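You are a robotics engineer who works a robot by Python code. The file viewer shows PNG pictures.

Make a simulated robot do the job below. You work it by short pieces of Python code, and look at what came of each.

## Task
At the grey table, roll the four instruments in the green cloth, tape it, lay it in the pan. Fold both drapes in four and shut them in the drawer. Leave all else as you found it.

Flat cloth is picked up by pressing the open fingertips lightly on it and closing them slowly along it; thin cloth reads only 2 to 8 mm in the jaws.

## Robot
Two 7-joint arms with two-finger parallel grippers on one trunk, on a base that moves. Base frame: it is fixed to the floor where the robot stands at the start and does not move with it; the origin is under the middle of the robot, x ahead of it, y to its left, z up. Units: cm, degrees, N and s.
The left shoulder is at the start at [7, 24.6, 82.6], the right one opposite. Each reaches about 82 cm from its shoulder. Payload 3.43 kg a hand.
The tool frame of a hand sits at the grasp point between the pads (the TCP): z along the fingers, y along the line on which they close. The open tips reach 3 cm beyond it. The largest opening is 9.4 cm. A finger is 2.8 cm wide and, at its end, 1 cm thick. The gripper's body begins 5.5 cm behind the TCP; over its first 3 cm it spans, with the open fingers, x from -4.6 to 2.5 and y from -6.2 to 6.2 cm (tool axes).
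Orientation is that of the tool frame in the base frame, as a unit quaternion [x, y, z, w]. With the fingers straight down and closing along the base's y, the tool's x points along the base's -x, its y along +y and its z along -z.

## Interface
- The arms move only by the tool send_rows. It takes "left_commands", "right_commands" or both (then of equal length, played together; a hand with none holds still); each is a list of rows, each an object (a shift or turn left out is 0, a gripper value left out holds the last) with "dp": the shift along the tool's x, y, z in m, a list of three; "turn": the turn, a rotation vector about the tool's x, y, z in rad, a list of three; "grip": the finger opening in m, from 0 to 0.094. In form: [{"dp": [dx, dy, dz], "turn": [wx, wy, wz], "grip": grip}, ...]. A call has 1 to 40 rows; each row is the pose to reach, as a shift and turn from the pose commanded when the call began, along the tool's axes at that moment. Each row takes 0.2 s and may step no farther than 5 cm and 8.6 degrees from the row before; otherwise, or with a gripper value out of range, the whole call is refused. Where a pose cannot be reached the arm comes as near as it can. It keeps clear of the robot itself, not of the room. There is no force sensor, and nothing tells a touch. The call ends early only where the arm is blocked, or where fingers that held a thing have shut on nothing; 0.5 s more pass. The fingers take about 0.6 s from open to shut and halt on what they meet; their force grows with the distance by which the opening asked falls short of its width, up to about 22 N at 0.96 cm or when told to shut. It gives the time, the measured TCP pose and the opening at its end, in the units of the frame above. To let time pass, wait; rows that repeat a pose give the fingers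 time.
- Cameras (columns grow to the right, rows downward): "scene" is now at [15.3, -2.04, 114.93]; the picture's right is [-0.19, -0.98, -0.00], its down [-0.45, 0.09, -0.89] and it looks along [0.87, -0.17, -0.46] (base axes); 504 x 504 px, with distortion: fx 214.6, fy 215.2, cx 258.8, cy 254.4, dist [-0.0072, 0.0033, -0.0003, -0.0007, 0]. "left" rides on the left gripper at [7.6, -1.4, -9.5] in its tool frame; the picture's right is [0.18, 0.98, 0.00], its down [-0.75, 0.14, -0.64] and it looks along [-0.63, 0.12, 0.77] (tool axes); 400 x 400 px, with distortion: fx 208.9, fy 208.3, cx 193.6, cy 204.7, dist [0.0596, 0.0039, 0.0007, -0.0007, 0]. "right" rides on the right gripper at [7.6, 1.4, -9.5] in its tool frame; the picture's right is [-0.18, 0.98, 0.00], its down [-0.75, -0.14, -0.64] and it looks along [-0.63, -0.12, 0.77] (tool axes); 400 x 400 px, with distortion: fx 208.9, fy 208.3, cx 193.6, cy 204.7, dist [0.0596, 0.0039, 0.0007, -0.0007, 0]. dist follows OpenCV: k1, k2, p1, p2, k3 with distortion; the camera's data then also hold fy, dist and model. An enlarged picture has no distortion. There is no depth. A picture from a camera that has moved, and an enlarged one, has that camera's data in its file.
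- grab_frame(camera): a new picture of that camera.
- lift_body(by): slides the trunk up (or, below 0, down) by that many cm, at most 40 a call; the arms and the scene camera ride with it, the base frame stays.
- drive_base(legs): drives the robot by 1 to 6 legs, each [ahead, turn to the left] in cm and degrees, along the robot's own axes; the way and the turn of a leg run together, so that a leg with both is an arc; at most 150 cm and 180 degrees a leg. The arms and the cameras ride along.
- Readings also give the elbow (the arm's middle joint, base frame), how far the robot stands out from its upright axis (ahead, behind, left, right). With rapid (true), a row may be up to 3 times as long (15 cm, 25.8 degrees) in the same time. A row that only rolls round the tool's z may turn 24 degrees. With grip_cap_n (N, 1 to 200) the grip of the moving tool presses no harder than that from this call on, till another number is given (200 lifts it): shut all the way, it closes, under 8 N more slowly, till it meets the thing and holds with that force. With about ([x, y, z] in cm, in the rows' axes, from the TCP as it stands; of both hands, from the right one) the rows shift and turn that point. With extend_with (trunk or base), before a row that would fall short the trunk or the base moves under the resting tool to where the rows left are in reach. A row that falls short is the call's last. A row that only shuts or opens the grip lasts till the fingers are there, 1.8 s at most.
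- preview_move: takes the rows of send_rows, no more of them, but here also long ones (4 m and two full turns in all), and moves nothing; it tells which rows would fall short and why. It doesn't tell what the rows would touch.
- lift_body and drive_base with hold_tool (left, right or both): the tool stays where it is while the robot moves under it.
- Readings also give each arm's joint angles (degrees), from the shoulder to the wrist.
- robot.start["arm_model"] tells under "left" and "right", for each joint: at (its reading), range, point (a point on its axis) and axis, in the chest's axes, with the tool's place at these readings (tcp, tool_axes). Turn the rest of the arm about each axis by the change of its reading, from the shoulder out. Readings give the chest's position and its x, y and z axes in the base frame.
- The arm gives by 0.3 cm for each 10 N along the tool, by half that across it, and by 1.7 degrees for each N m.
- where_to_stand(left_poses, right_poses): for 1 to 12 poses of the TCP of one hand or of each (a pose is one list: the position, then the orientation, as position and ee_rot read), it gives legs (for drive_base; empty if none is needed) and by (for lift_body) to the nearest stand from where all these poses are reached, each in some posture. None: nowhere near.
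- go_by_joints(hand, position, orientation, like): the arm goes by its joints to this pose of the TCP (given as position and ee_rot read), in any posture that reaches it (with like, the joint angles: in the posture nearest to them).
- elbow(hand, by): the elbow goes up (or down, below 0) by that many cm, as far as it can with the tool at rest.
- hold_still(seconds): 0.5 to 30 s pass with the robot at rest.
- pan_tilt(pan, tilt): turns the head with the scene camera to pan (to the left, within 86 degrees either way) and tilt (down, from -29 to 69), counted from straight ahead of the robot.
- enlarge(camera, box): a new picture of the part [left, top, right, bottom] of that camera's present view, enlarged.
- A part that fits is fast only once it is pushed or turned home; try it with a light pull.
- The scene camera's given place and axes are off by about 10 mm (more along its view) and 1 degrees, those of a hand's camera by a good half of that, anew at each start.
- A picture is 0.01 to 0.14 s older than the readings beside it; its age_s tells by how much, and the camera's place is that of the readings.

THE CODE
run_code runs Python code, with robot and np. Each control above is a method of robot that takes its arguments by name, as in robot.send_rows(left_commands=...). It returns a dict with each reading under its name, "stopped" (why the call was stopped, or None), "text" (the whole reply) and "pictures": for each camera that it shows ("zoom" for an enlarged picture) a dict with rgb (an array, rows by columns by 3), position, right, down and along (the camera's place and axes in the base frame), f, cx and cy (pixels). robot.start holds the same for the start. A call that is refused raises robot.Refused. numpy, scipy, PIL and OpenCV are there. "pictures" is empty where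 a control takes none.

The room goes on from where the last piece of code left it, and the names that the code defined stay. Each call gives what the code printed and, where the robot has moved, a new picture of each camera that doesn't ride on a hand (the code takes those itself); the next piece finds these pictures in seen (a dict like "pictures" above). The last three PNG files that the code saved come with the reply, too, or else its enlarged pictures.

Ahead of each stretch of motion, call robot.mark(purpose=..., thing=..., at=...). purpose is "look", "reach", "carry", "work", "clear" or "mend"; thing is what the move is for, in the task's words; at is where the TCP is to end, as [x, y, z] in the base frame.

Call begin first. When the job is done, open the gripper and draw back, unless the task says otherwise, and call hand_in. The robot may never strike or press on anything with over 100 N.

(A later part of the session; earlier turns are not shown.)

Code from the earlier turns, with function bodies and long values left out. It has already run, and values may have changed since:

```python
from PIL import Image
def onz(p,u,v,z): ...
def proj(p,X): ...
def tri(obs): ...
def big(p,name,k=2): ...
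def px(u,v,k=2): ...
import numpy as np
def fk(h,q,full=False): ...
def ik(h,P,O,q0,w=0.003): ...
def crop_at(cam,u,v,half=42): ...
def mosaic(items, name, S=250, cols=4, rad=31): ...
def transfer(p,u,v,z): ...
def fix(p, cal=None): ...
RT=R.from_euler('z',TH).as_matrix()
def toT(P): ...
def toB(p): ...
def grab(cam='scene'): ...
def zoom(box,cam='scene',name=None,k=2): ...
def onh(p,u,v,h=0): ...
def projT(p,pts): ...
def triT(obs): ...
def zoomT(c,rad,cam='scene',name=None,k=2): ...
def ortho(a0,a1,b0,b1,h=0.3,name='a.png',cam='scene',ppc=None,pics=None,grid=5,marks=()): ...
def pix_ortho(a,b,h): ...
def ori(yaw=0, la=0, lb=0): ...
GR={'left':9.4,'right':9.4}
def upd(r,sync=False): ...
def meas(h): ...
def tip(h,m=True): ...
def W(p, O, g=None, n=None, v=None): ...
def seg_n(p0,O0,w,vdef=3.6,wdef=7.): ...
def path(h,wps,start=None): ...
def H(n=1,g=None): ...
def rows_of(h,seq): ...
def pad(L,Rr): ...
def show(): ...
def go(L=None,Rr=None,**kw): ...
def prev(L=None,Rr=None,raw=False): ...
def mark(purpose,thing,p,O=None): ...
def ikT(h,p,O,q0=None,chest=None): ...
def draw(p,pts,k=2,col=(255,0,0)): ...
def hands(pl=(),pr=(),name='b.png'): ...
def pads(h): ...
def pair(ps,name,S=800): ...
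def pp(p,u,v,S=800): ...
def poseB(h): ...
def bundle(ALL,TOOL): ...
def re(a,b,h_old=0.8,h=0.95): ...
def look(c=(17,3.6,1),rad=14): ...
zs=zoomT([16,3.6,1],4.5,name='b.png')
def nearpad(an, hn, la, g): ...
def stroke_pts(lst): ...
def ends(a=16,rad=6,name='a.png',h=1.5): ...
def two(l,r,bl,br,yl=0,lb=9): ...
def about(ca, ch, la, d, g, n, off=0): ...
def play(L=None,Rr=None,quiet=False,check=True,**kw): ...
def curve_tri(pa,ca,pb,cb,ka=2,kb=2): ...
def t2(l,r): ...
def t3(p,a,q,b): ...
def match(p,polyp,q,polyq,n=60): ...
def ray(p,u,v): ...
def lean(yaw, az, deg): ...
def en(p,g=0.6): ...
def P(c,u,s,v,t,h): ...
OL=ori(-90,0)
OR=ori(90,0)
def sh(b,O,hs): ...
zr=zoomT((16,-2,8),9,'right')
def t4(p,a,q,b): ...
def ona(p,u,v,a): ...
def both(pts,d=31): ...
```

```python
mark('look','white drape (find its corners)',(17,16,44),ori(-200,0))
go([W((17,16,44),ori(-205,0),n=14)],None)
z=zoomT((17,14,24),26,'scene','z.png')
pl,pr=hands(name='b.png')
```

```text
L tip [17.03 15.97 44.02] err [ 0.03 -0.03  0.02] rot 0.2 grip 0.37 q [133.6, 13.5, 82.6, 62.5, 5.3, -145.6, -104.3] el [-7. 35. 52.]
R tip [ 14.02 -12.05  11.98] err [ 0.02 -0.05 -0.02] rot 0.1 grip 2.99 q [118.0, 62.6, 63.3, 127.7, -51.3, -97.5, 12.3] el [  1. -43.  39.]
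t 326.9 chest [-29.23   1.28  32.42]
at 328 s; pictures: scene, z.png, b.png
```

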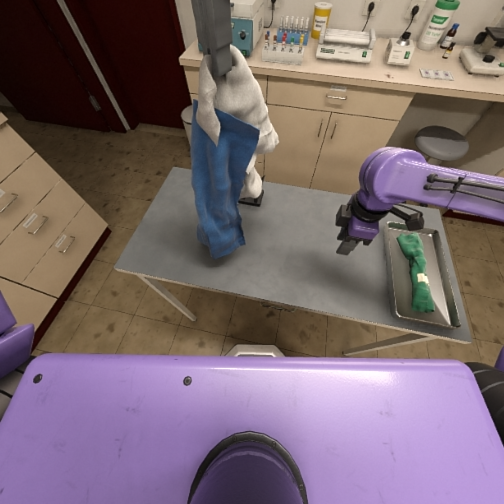

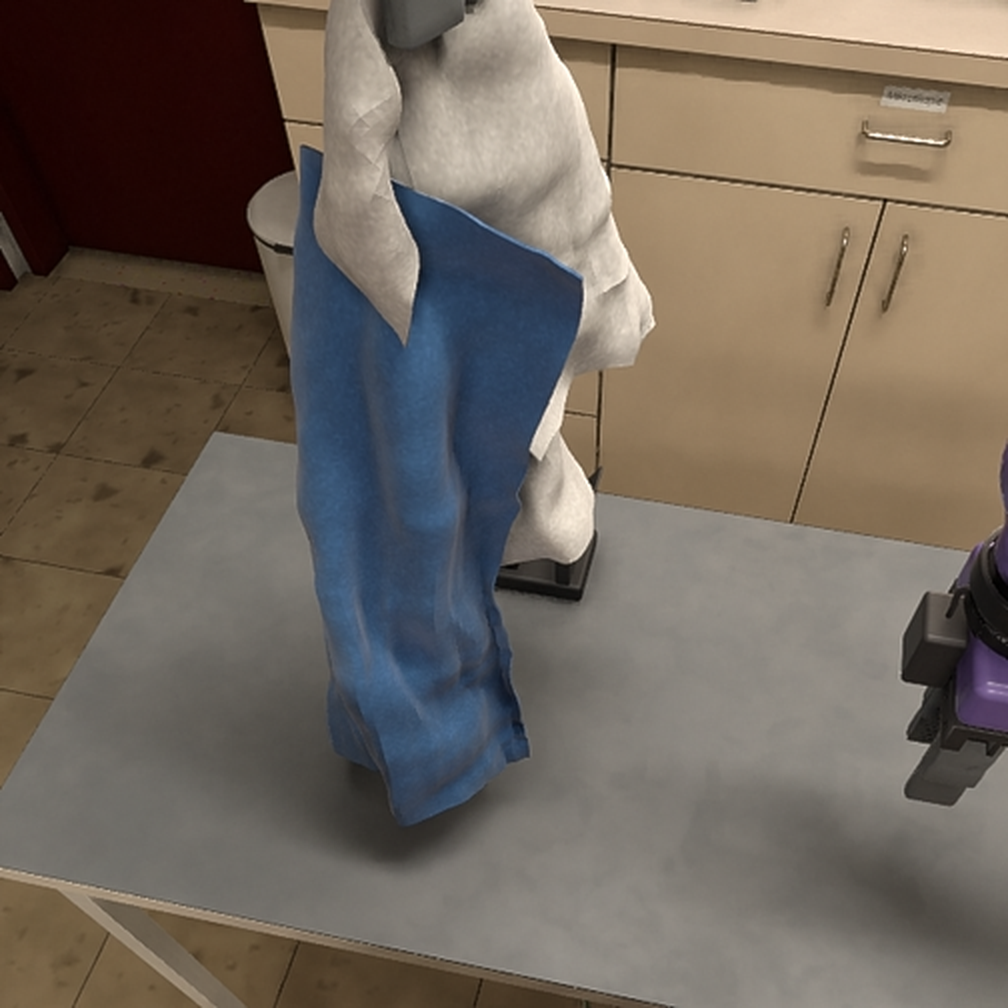

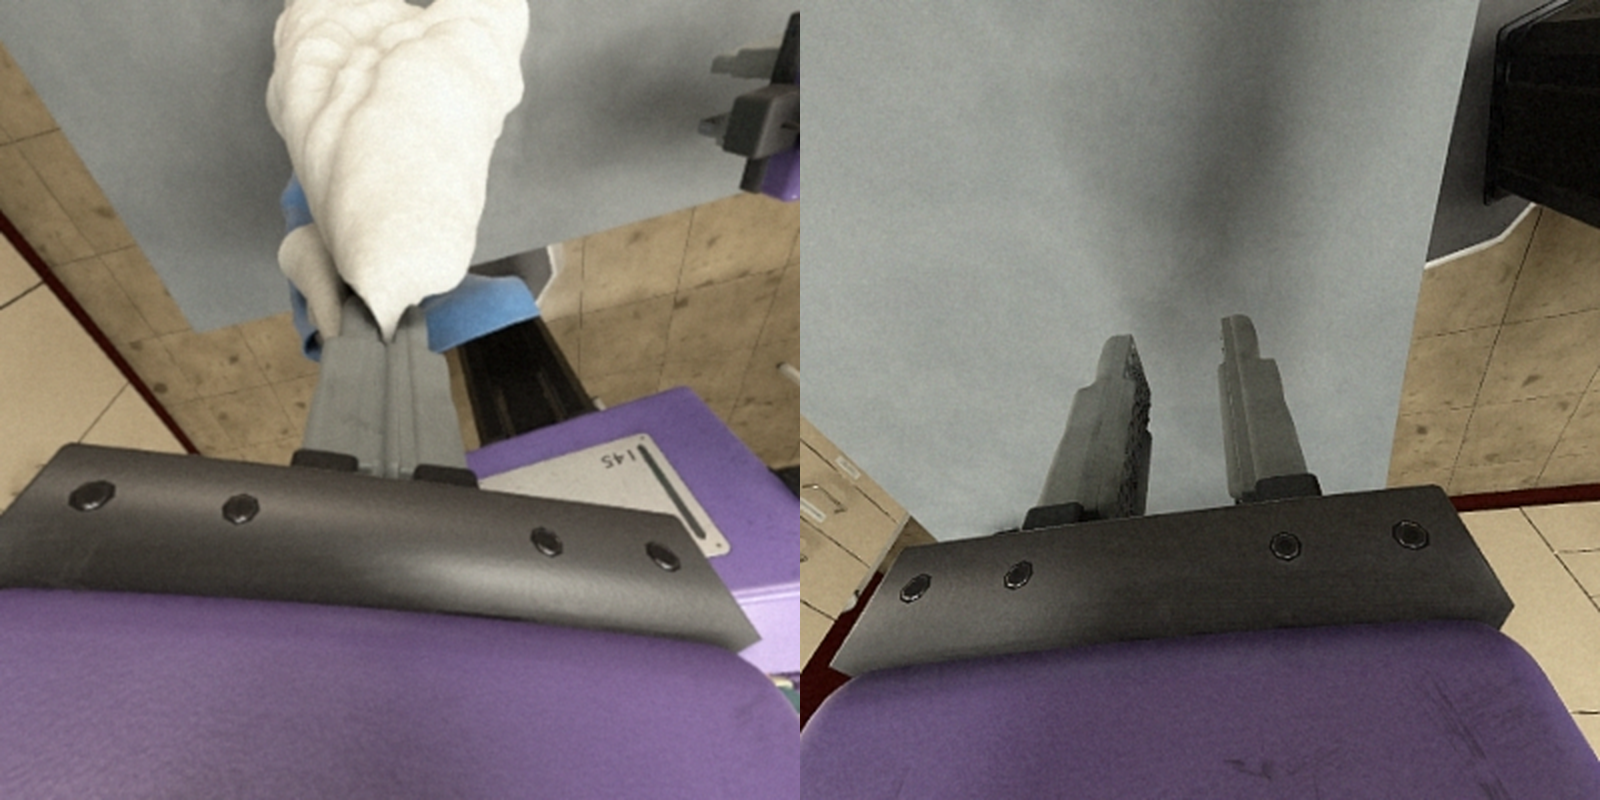

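```python
def zpx(p,u,v,half,name=None,cam='scene'):
    # enlarge round the pixel (u,v) of a 2x-saved zoom
    X=onh(p,*px(u,v),0); q=grab(cam); a,b=projT(q,[X])[0]
    return zoom([a-half,b-half,a+half,b+half],cam,name)
z1=zpx(z,570,440,38,'c.png'); z2=zpx(z,400,200,40,'a.png')
```

```text
at 329 s; pictures: c.png, a.png
```

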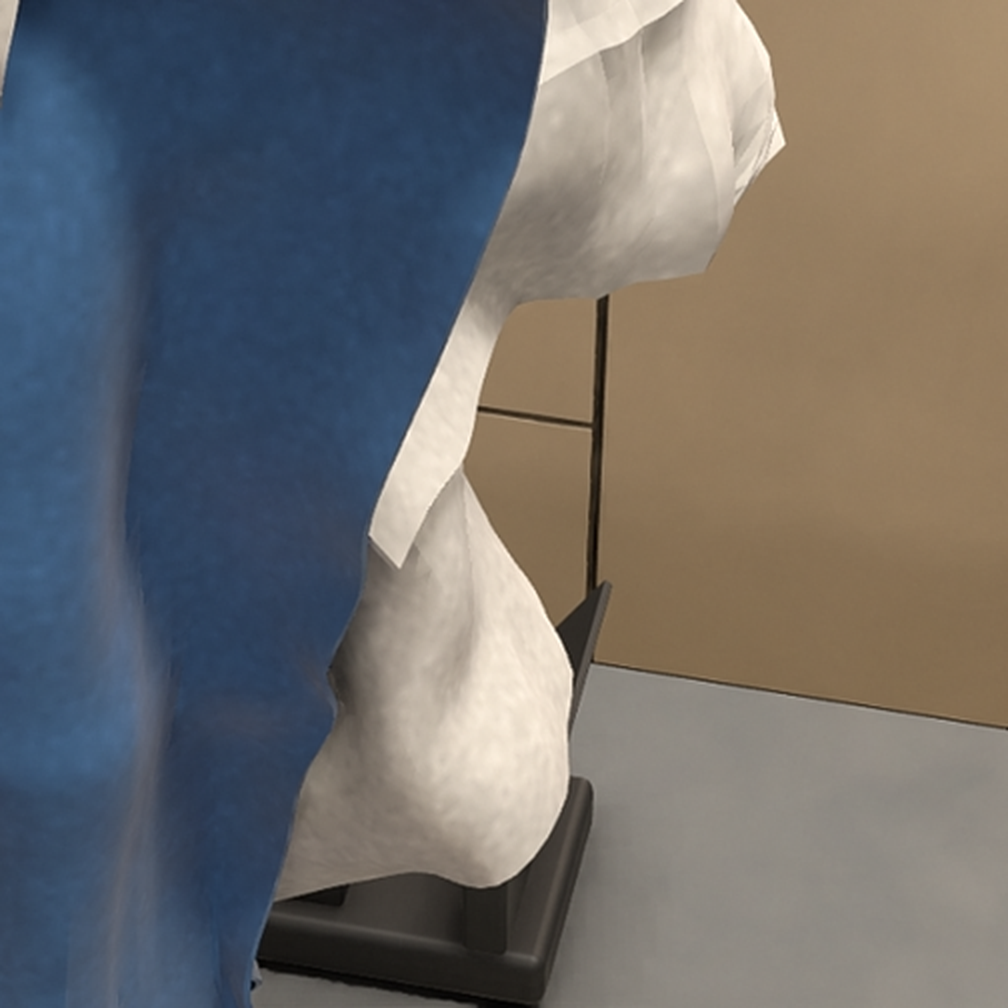

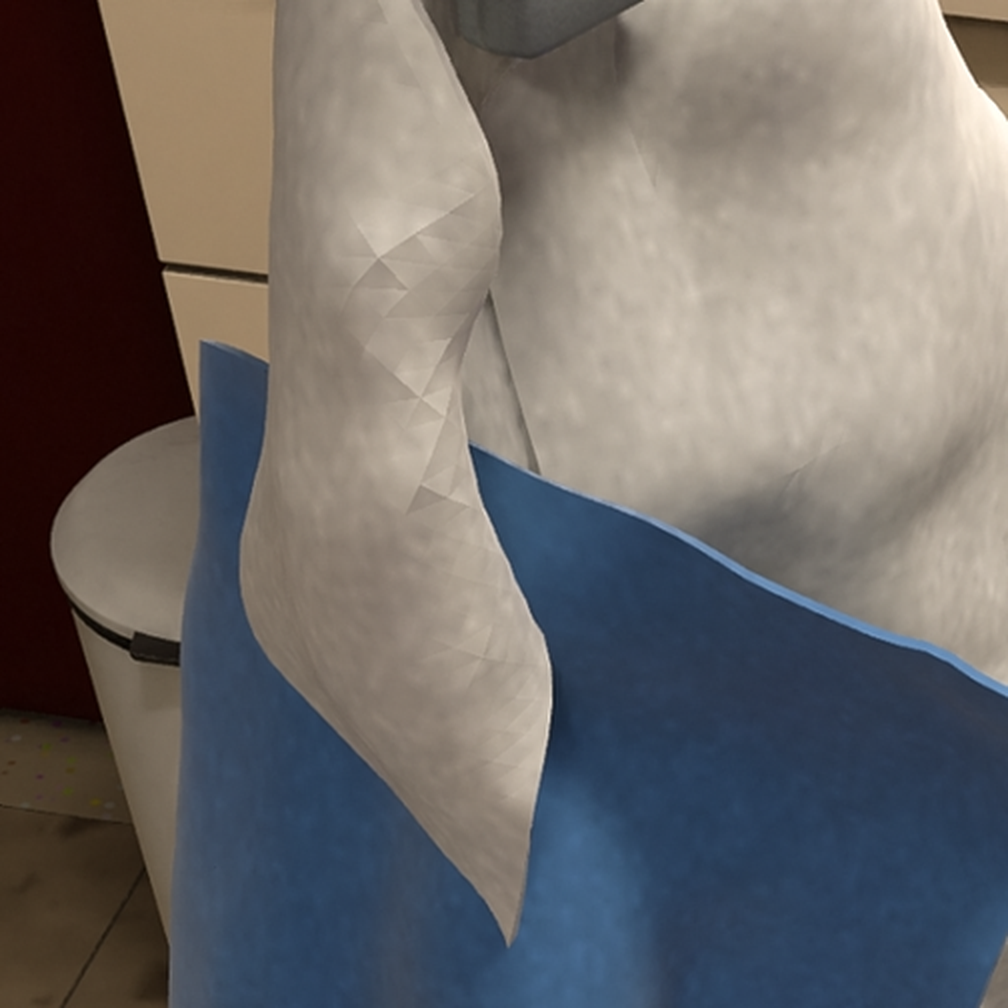

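```python
for a in (15,18,21,24): print(ona(z1,*px(400,567),a))
ORh=ori(90,0,-65)
print(np.round(RT.T@ORh,2))
mark('reach','white drape (corner)',(19,9,24),ORh)
go(None,[W((19,-3,25),ORh,n=10)])
pl,pr=hands(name='b.png')
z1=zpx(z,570,440,38); zr=zoomT((19,11,25),9,'right'); pair([z1,zr],'c.png')
```

```text
[15.   11.64 28.89]
[18.   12.41 26.22]
[21.   13.18 23.56]
[24.   13.96 20.89]
[[ 0.09 -0.98 -0.19]
 [-0.41 -0.21  0.89]
 [-0.91  0.   -0.42]]
L tip [17.   16.04 44.  ] err [0.   0.04 0.  ] rot 0.2 grip 0.37 q [133.4, 13.7, 82.8, 62.6, 5.2, -145.7, -104.5] el [-7. 35. 52.]
R tip [19.02 -3.03 25.06] err [ 0.02 -0.03  0.06] rot 0.1 grip 2.99 q [106.8, 78.8, 75.4, 119.5, -19.3, -52.4, -48.2] el [ -4. -47.  34.]
t 331.2 chest [-29.26   1.27  32.42]
at 331 s; pictures: scene, b.png, c.png
```

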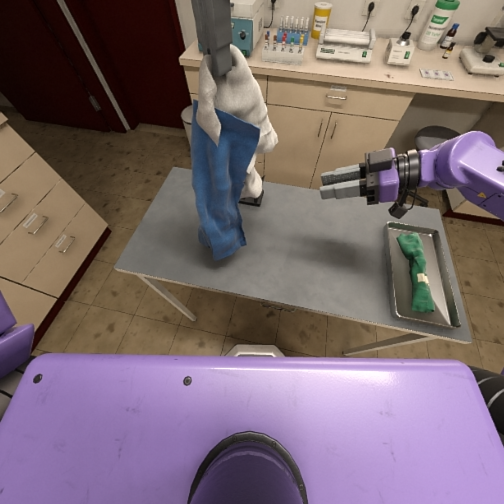

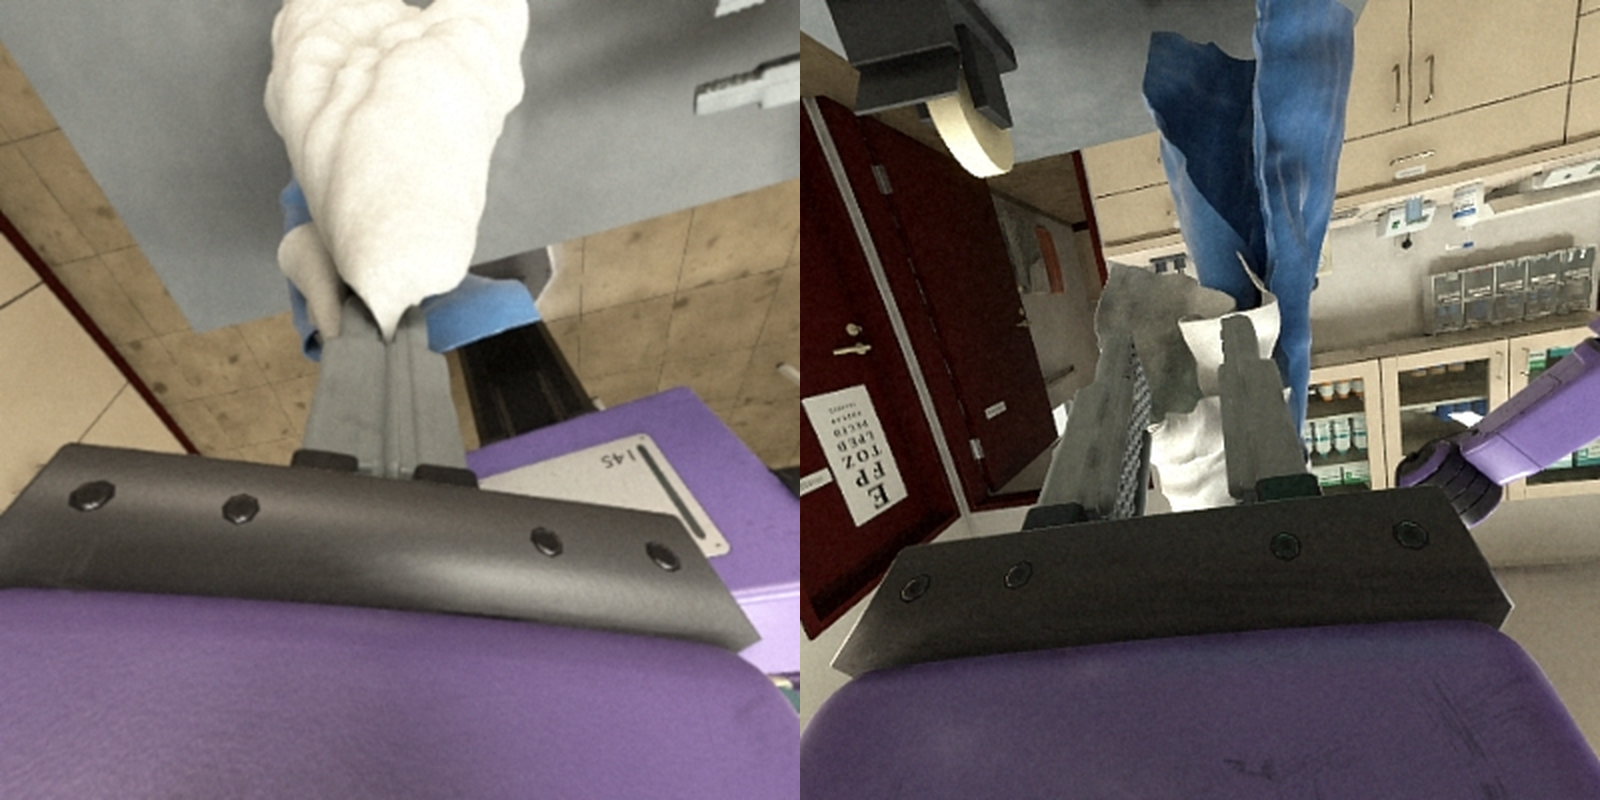

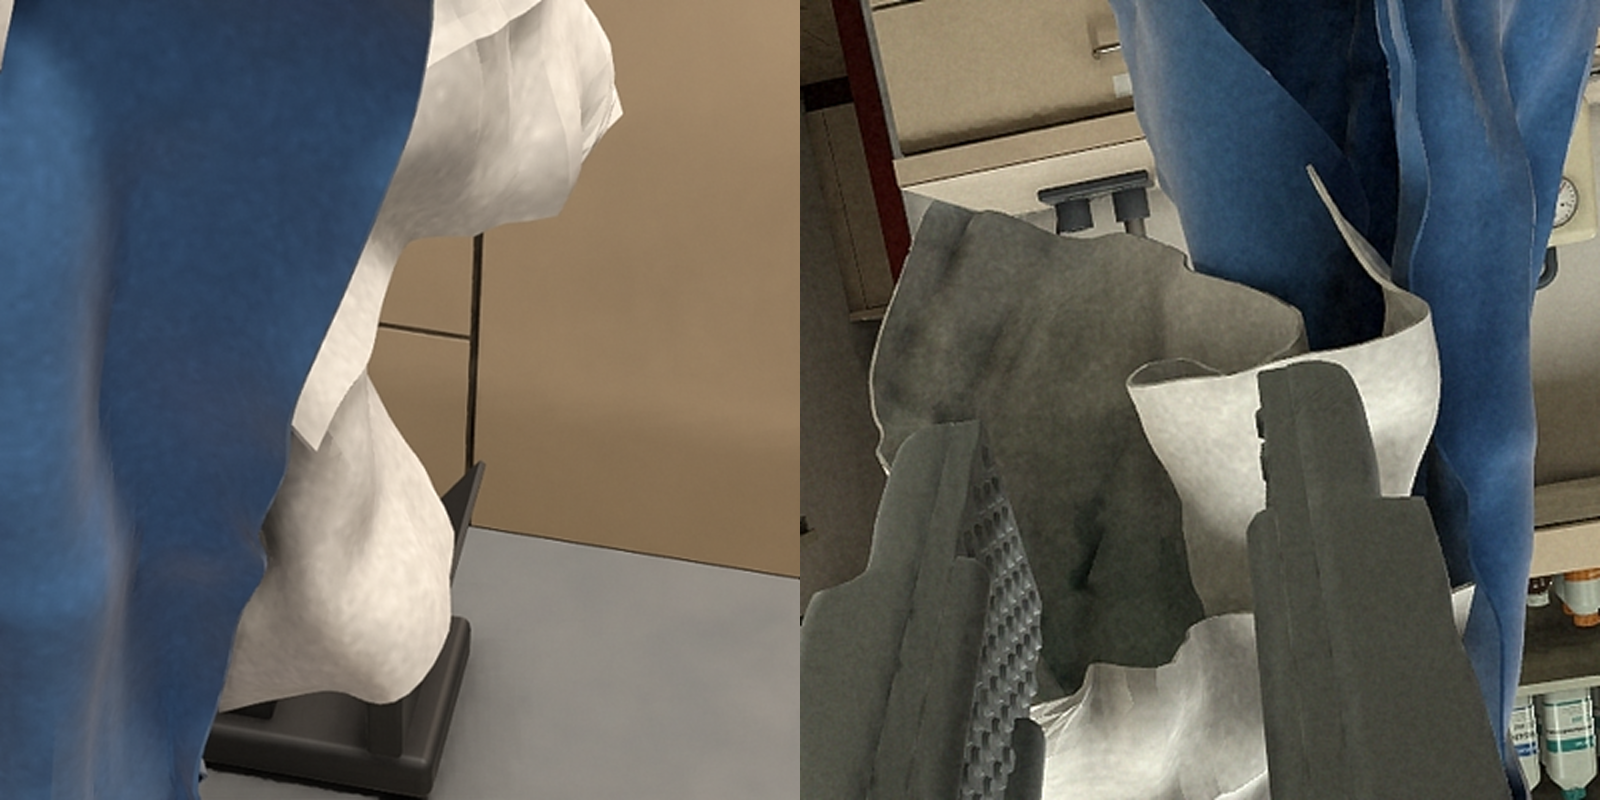

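```python
def onb(p,u,v,b):
    o,d=ray(p,u,v);A=np.array(toT(o));B=np.array(toT(o+d));t=(b-A[1])/(B[1]-A[1]);return A+t*(B-A)
zrA=zr
for nm,uv in (('Wx',(510,167)),('Wy',(105,190)),('fold',(330,380))):
    print(nm,[np.round(onb(zrA,*pp(zrA,*uv),b),1) for b in (12,16,20,24)])
print(t4(z1,(400,702),zrA,(330,380)), t4(z1,(316,448),zrA,(672,590)))
go(None,[W((20,1,14),ORh,n=5)])
pl,pr=hands(name='b.png')
zr=zoomT((21,17,15),11,'right'); pair([zrA,zr],'c.png')
```

```text
Wx [array([15.8, 12. , 20.6]), array([15.7, 16. , 20.3]), array([15.5, 20. , 20. ]), array([15.3, 24. , 19.6])]
Wy [array([24.9, 12. , 19.4]), array([25.9, 16. , 19. ]), array([26.9, 20. , 18.5]), array([27.9, 24. , 18. ])]
fold [array([20.6, 12. , 24.4]), array([21. , 16. , 24.6]), array([21.5, 20. , 24.8]), array([21.9, 24. , 25. ])]
(array([18.48, 10.09, 22.66]), [2.53, 2.53]) (array([13.46, 11.24, 30.38]), [0.07, 0.07])
L tip [17.02 16.04 43.99] err [ 0.02  0.04 -0.01] rot 0.3 grip 0.37 q [133.5, 13.6, 82.8, 62.5, 5.3, -145.7, -104.5] el [-7. 35. 52.]
R tip [19.95  0.99 13.93] err [-0.05 -0.01 -0.07] rot 0.2 grip 2.99 q [91.1, 69.1, 73.4, 114.7, -20.8, -37.8, -67.5] el [  0. -45.  32.]
t 332.7 chest [-29.25   1.27  32.4 ]
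at 333 s; pictures: scene, b.png, c.png
```

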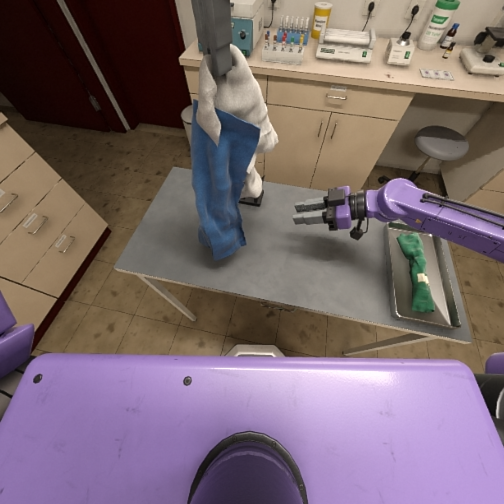

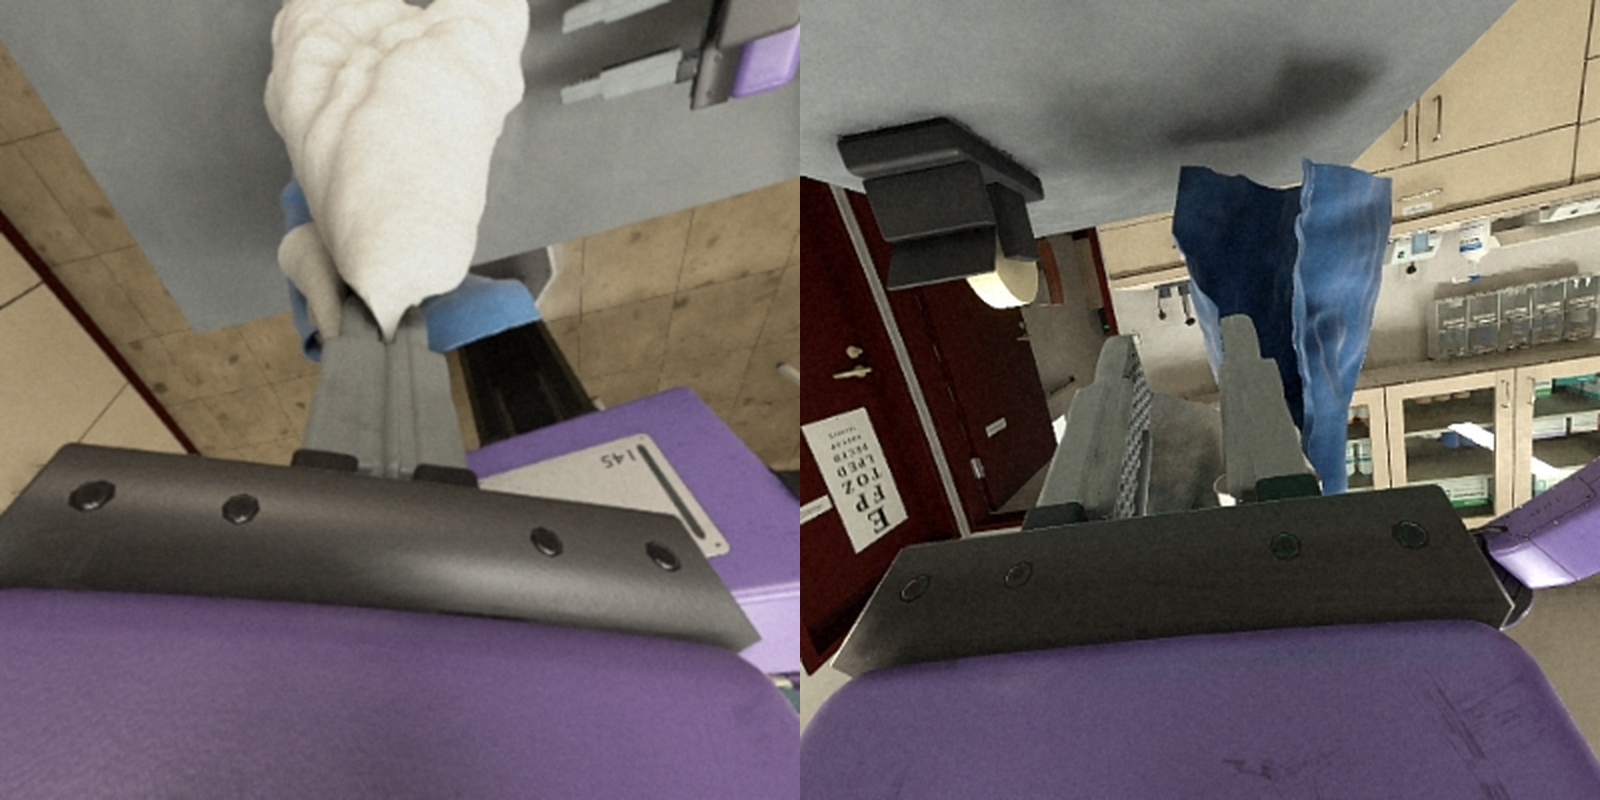

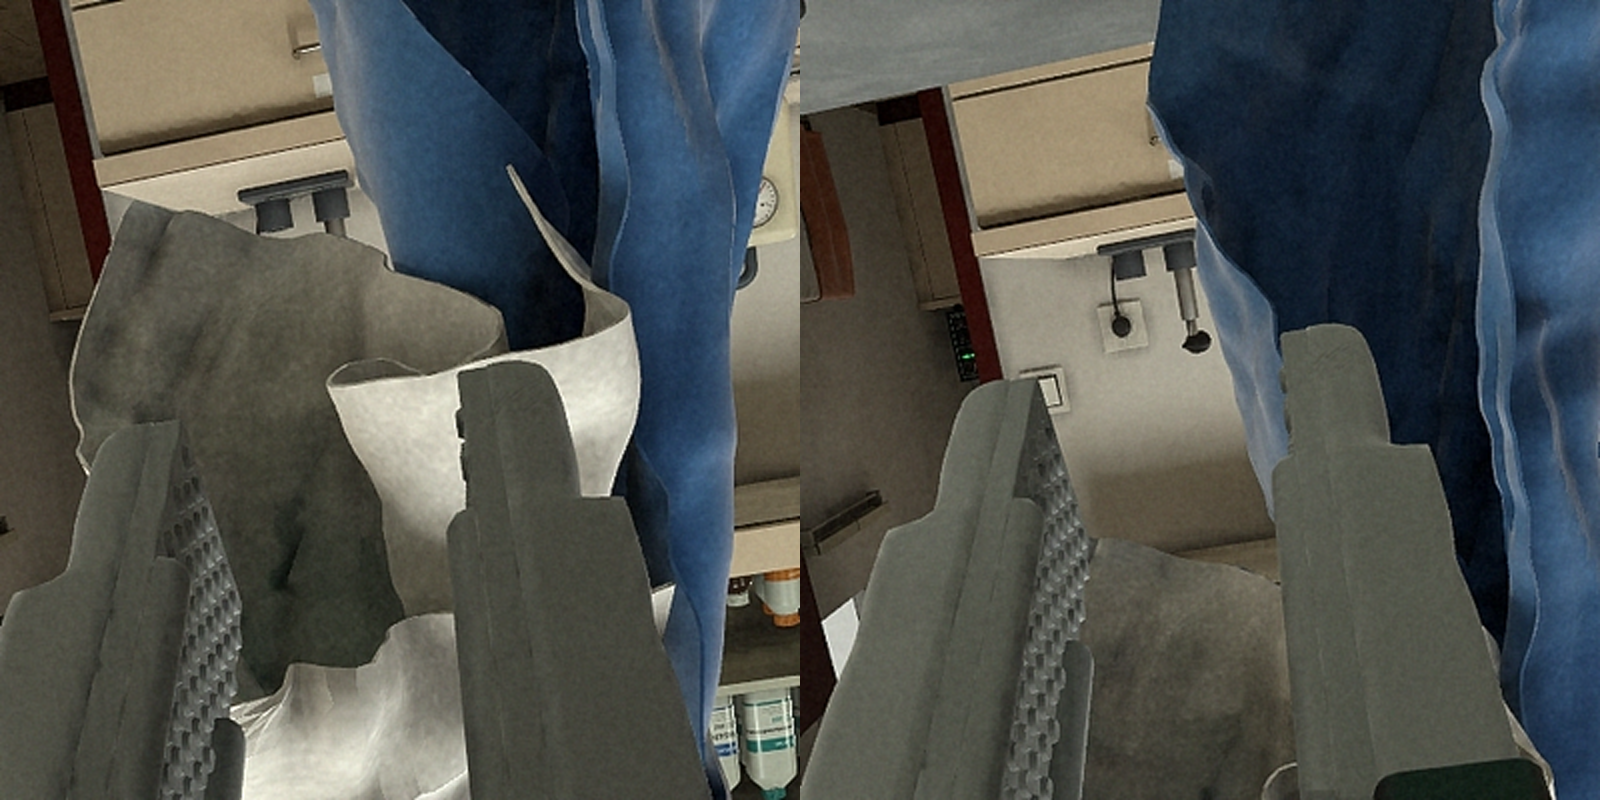

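```python
zrB=zr
print('step',t4(zrA,(135,200),zrB,(300,540)),'fold',t4(zrA,(328,382),zrB,(464,788)),'mid',t4(zrA,(385,255),zrB,(470,577)))
print(t4(zrA,(128,198),zrB,(296,538)))
for nm,uv in (('Wx',(510,167)),('Wy',(105,190))):
    print(nm,[np.round(onb(zrA,*pp(zrA,*uv),b),1) for b in (13,15,17,19,21)])
pl=grab('left'); 
pts=[onb(zrA,*pp(zrA,105,190),b) for b in range(12,26,2)]+[onb(zrA,*pp(zrA,510,167),b) for b in range(10,22,2)]
zs=zoomT((20,16,22),10,'scene')
Image.fromarray(np.hstack([np.array(Image.fromarray(draw(pl,pts)).resize((800,800))),np.array(Image.fromarray(draw(zs,pts)).resize((800,800)))])).save('c.png')
```

```text
step (array([25.35, 18.94, 18.98]), [0.48, 0.48]) fold (array([20.64, 12.19, 24.48]), [0.02, 0.02]) mid (array([19.75, 21.75, 21.58]), [0.37, 0.37])
(array([25.48, 18.88, 18.9 ]), [0.51, 0.51])
Wx [array([15.8, 13. , 20.5]), array([15.7, 15. , 20.3]), array([15.6, 17. , 20.2]), array([15.5, 19. , 20. ]), array([15.4, 21. , 19.9])]
Wy [array([25.1, 13. , 19.3]), array([25.6, 15. , 19.1]), array([26.1, 17. , 18.8]), array([26.6, 19. , 18.6]), array([27.1, 21. , 18.4])]
at 333 s; pictures: c.png
```

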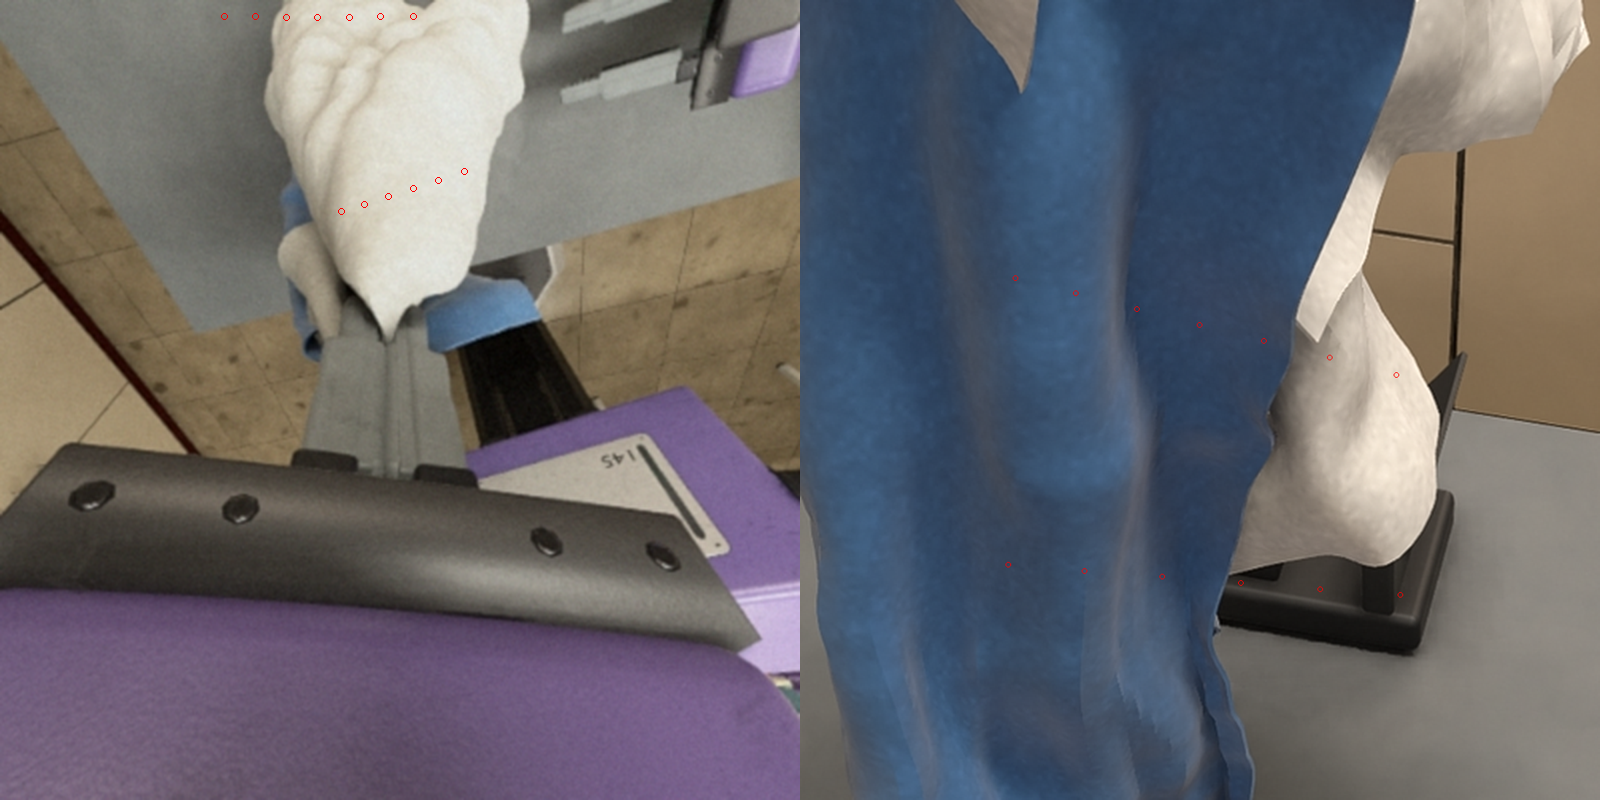

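```python
mark('reach','white drape (corner)',(26.3,19,19.5),ORh)
go(None,[W((26.3,10.5,22.5),ORh,g=4,n=6)])
pl,pr=hands(name='b.png')
zr=zoomT((26,19,20),8,'right'); zs=zoomT((24,15,21),10,'scene'); pair([zs,zr],'c.png')
```

```text
L tip [17. 16. 44.] err [-0. -0.  0.] rot 0.3 grip 0.37 q [133.5, 13.6, 82.8, 62.5, 5.3, -145.7, -104.5] el [-7. 35. 52.]
R tip [26.28 10.51 22.59] err [-0.02  0.01  0.09] rot 0.1 grip 3.98 q [101.4, 47.8, 75.0, 97.9, -18.3, -39.1, -53.5] el [  7. -37.  36.]
t 334.5 chest [-29.25   1.24  32.4 ]
at 335 s; pictures: scene, b.png, c.png
```

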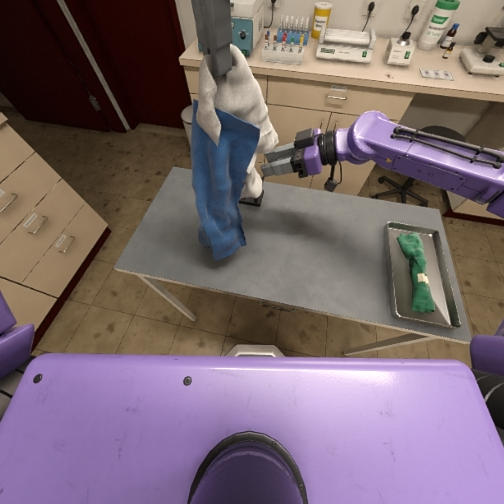

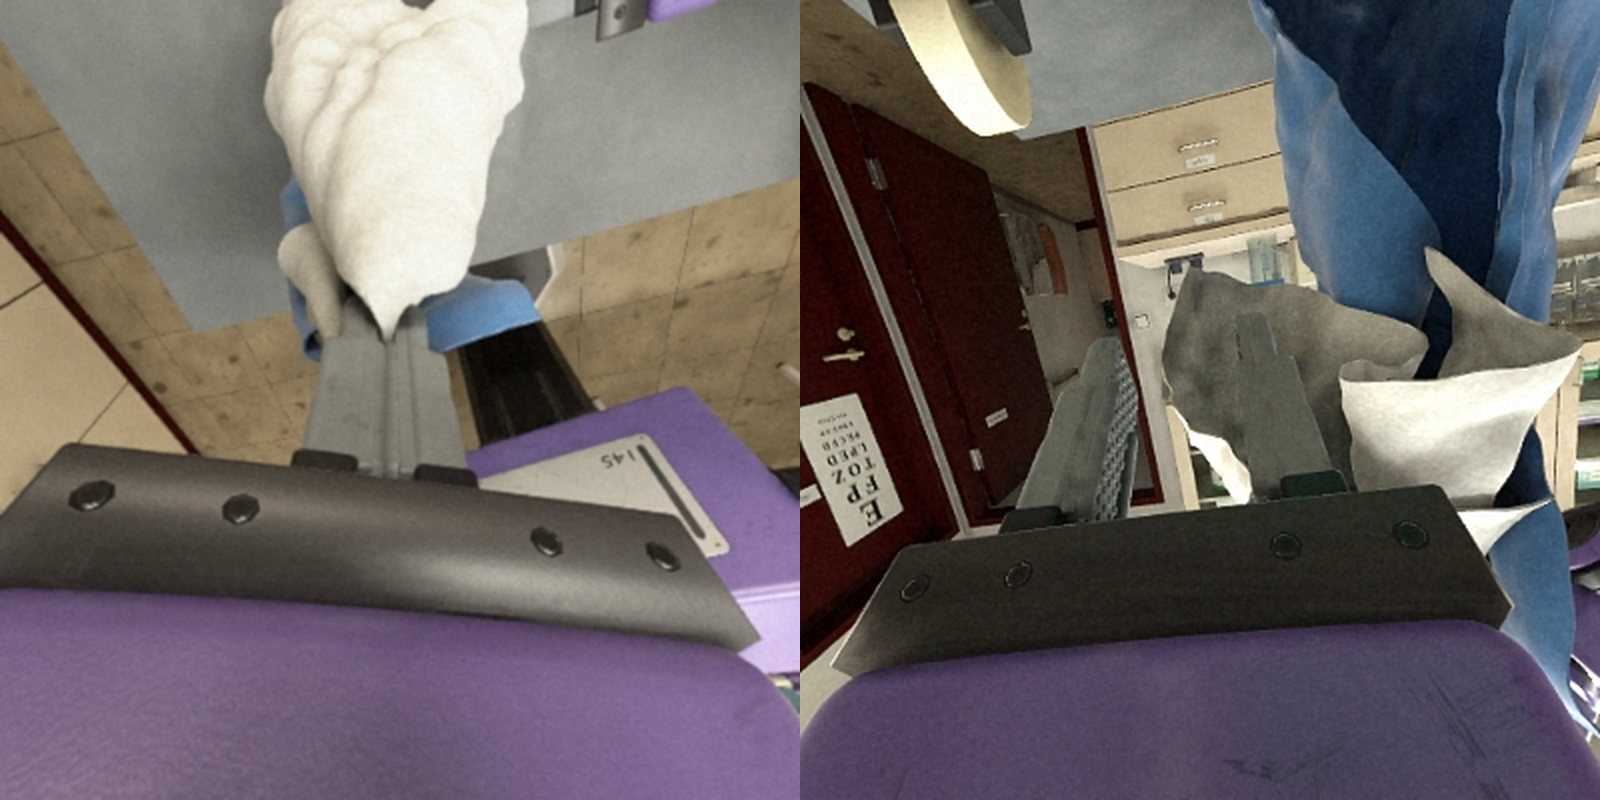

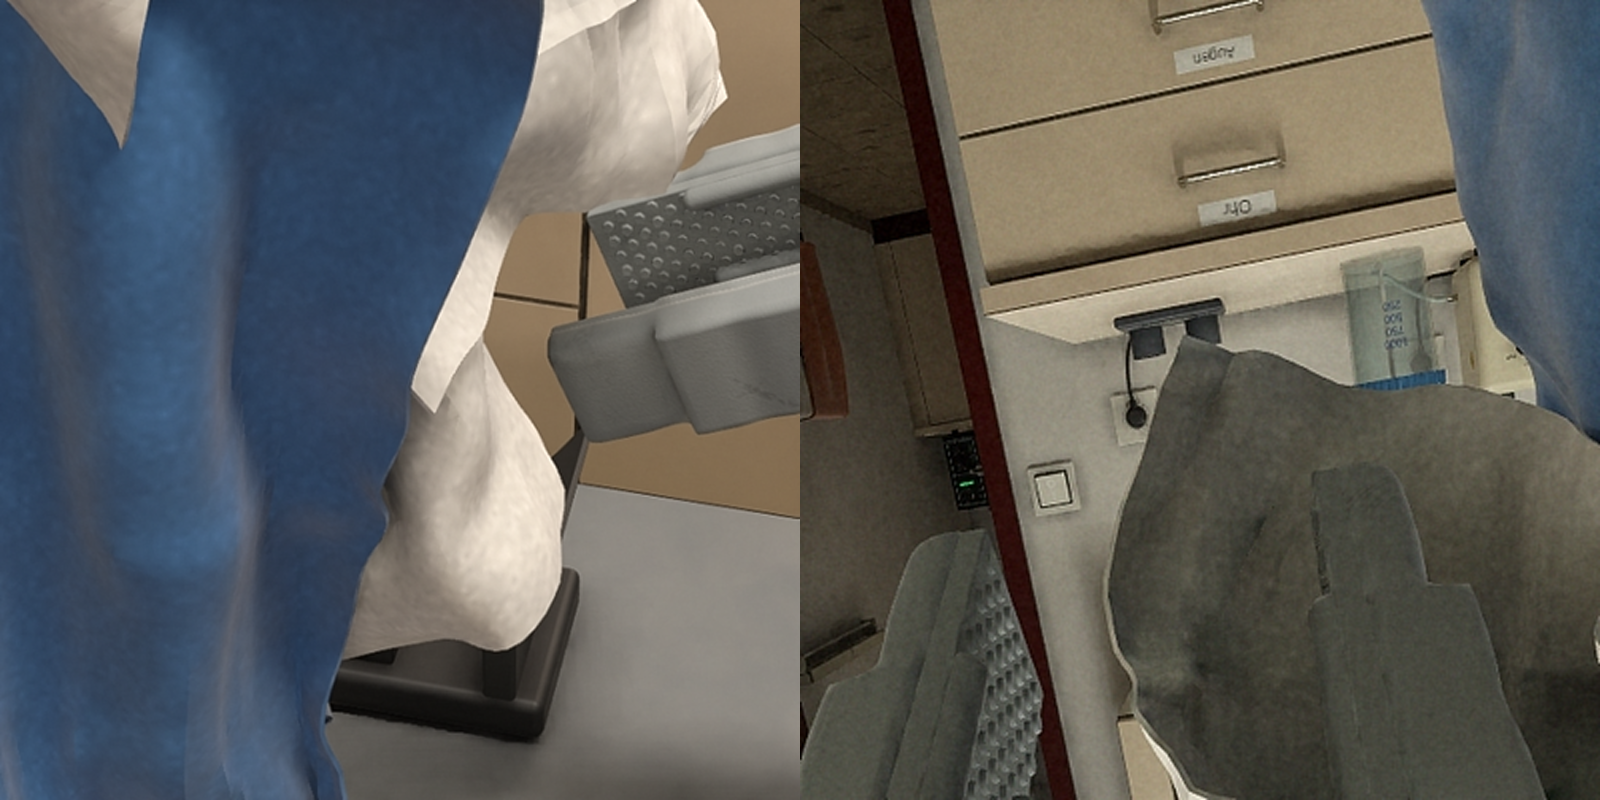

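```python
print('Wy',t4(zrA,(105,190),zr,(384,335)))
print('Wx',t4(zrA,(510,167),pr,(627,248)))
print('e_up',t4(zrA,(70,385),zr,(304,585)), t4(zrA,(82,445),zr,(333,685)))
print('e_low',t4(zrA,(180,210),zr,(465,352)), t4(zrA,(265,237),zr,(570,388)), t4(zrA,(330,234),zr,(660,385)))
print('folds',t4(zrA,(503,318),pr,(628,340)),t4(zrA,(328,382),pr,(540,372)),t4(zrA,(630,305),pr,(780,340)))
```

```text
Wy (array([25.89, 15.99, 19.  ]), [0.05, 0.05])
Wx (array([15.67, 15.55, 20.3 ]), [0.01, 0.01])
e_up (array([28.64, 18.67, 23.49]), [0.17, 0.17]) (array([28.06, 16.55, 25.15]), [0.1, 0.1])
e_low (array([24.6 , 18.78, 19.47]), [0.04, 0.04]) (array([22.6 , 20.24, 20.49]), [0.05, 0.05]) (array([20.76, 20.47, 20.74]), [0.04, 0.04])
folds (array([16.43, 13.74, 23.86]), [0.08, 0.08]) (array([20.56, 11.7 , 24.36]), [0.11, 0.11]) (array([13.9 ,  9.77, 23.93]), [0.05, 0.05])
at 335 s; pictures: none, as the robot has not moved
```

```python
ORg=ori(90,0,-88)
go(None,[W((25.9,13.5,19.7),ORg,n=5),W((25.9,18.0,19.8),ORg,n=4),W((25.9,18.0,19.8),ORg,g=0,n=5),H(2)],grip_cap_n=200)
pl,pr=hands(name='b.png')
zr=zoomT(tip('right'),5,'right','c.png')
```

```text
L tip [17.01 16.05 43.99] err [ 0.01  0.05 -0.01] rot 0.2 grip 0.37 q [133.5, 13.6, 82.8, 62.5, 5.3, -145.7, -104.5] el [-7. 35. 52.]
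R tip [25.93 18.   19.77] err [ 0.03 -0.   -0.03] rot 0.2 grip 0.0 q [69.6, 37.8, 98.0, 89.8, -3.1, -32.0, -88.4] el [  8. -32.  24.]
t 338.7 chest [-29.25   1.28  32.4 ]
at 339 s; pictures: scene, b.png, c.png
```

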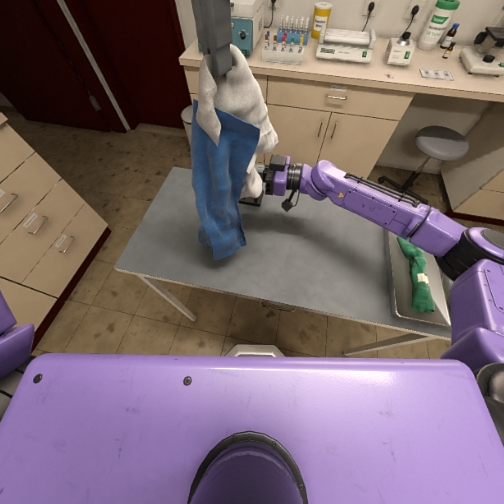

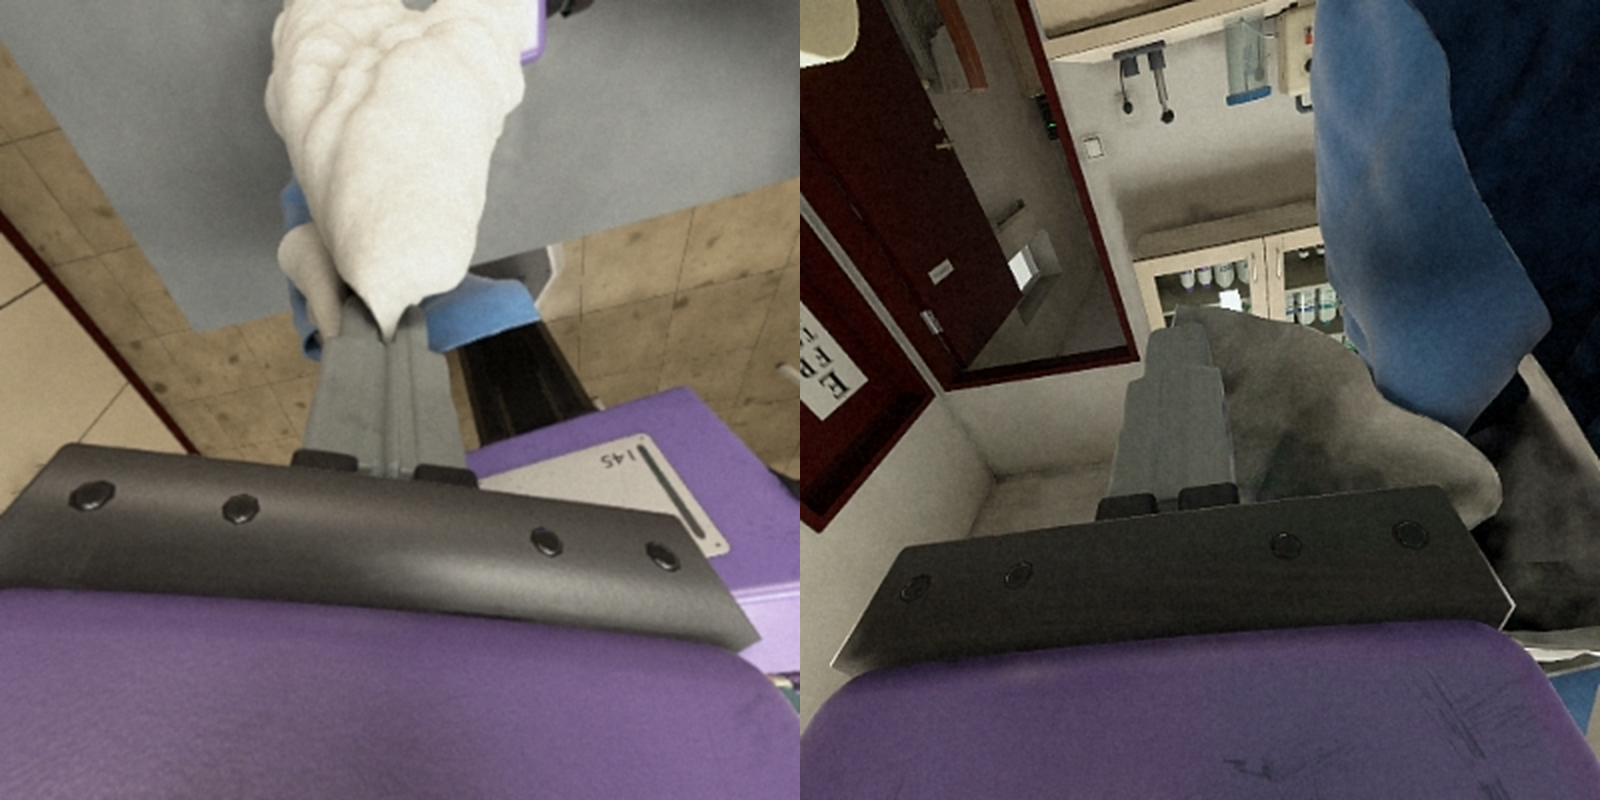

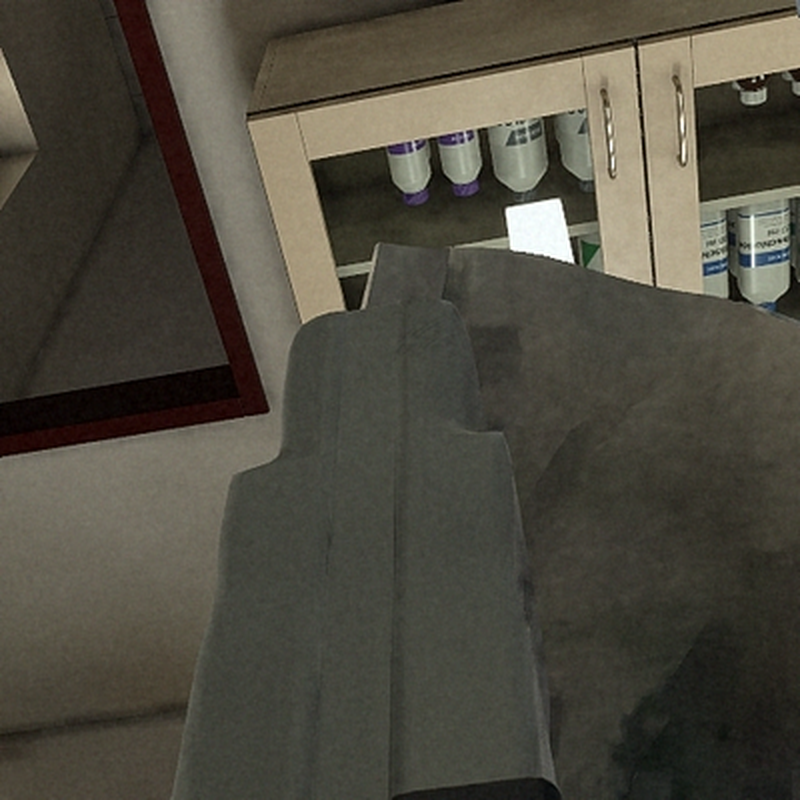

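```python
zrC=zr
def tn(*obs):
    x=triT(obs); return np.round(x[0],2),x[1]
print(tn((zrA,*pp(zrA,105,190)),(zrC,*px(378,243))))
print(tn((zrA,*pp(zrA,135,200)),(zrC,*px(447,248))))
print([np.round(onb(zrC,*px(378,243),b),2) for b in (17,18,19,20,21)])
z1=zoomT((26,19.5,19),3,'right'); Image.fromarray(en(z1)['rgb']).resize((800,800)).save('c.png')
Image.fromarray(en(zrA)['rgb'][60:160,20:120]).resize((800,800),Image.LANCZOS).save('a.png')
```

```text
(array([26.32, 19.44, 18.46]), [0.41, 0.41])
(array([25.53, 19.63, 18.82]), [0.47, 0.47])
[array([25.64, 17.  , 17.27]), array([25.75, 18.  , 17.7 ]), array([25.87, 19.  , 18.14]), array([25.99, 20.  , 18.57]), array([26.1 , 21.  , 19.01])]
at 339 s; pictures: c.png, a.png
```

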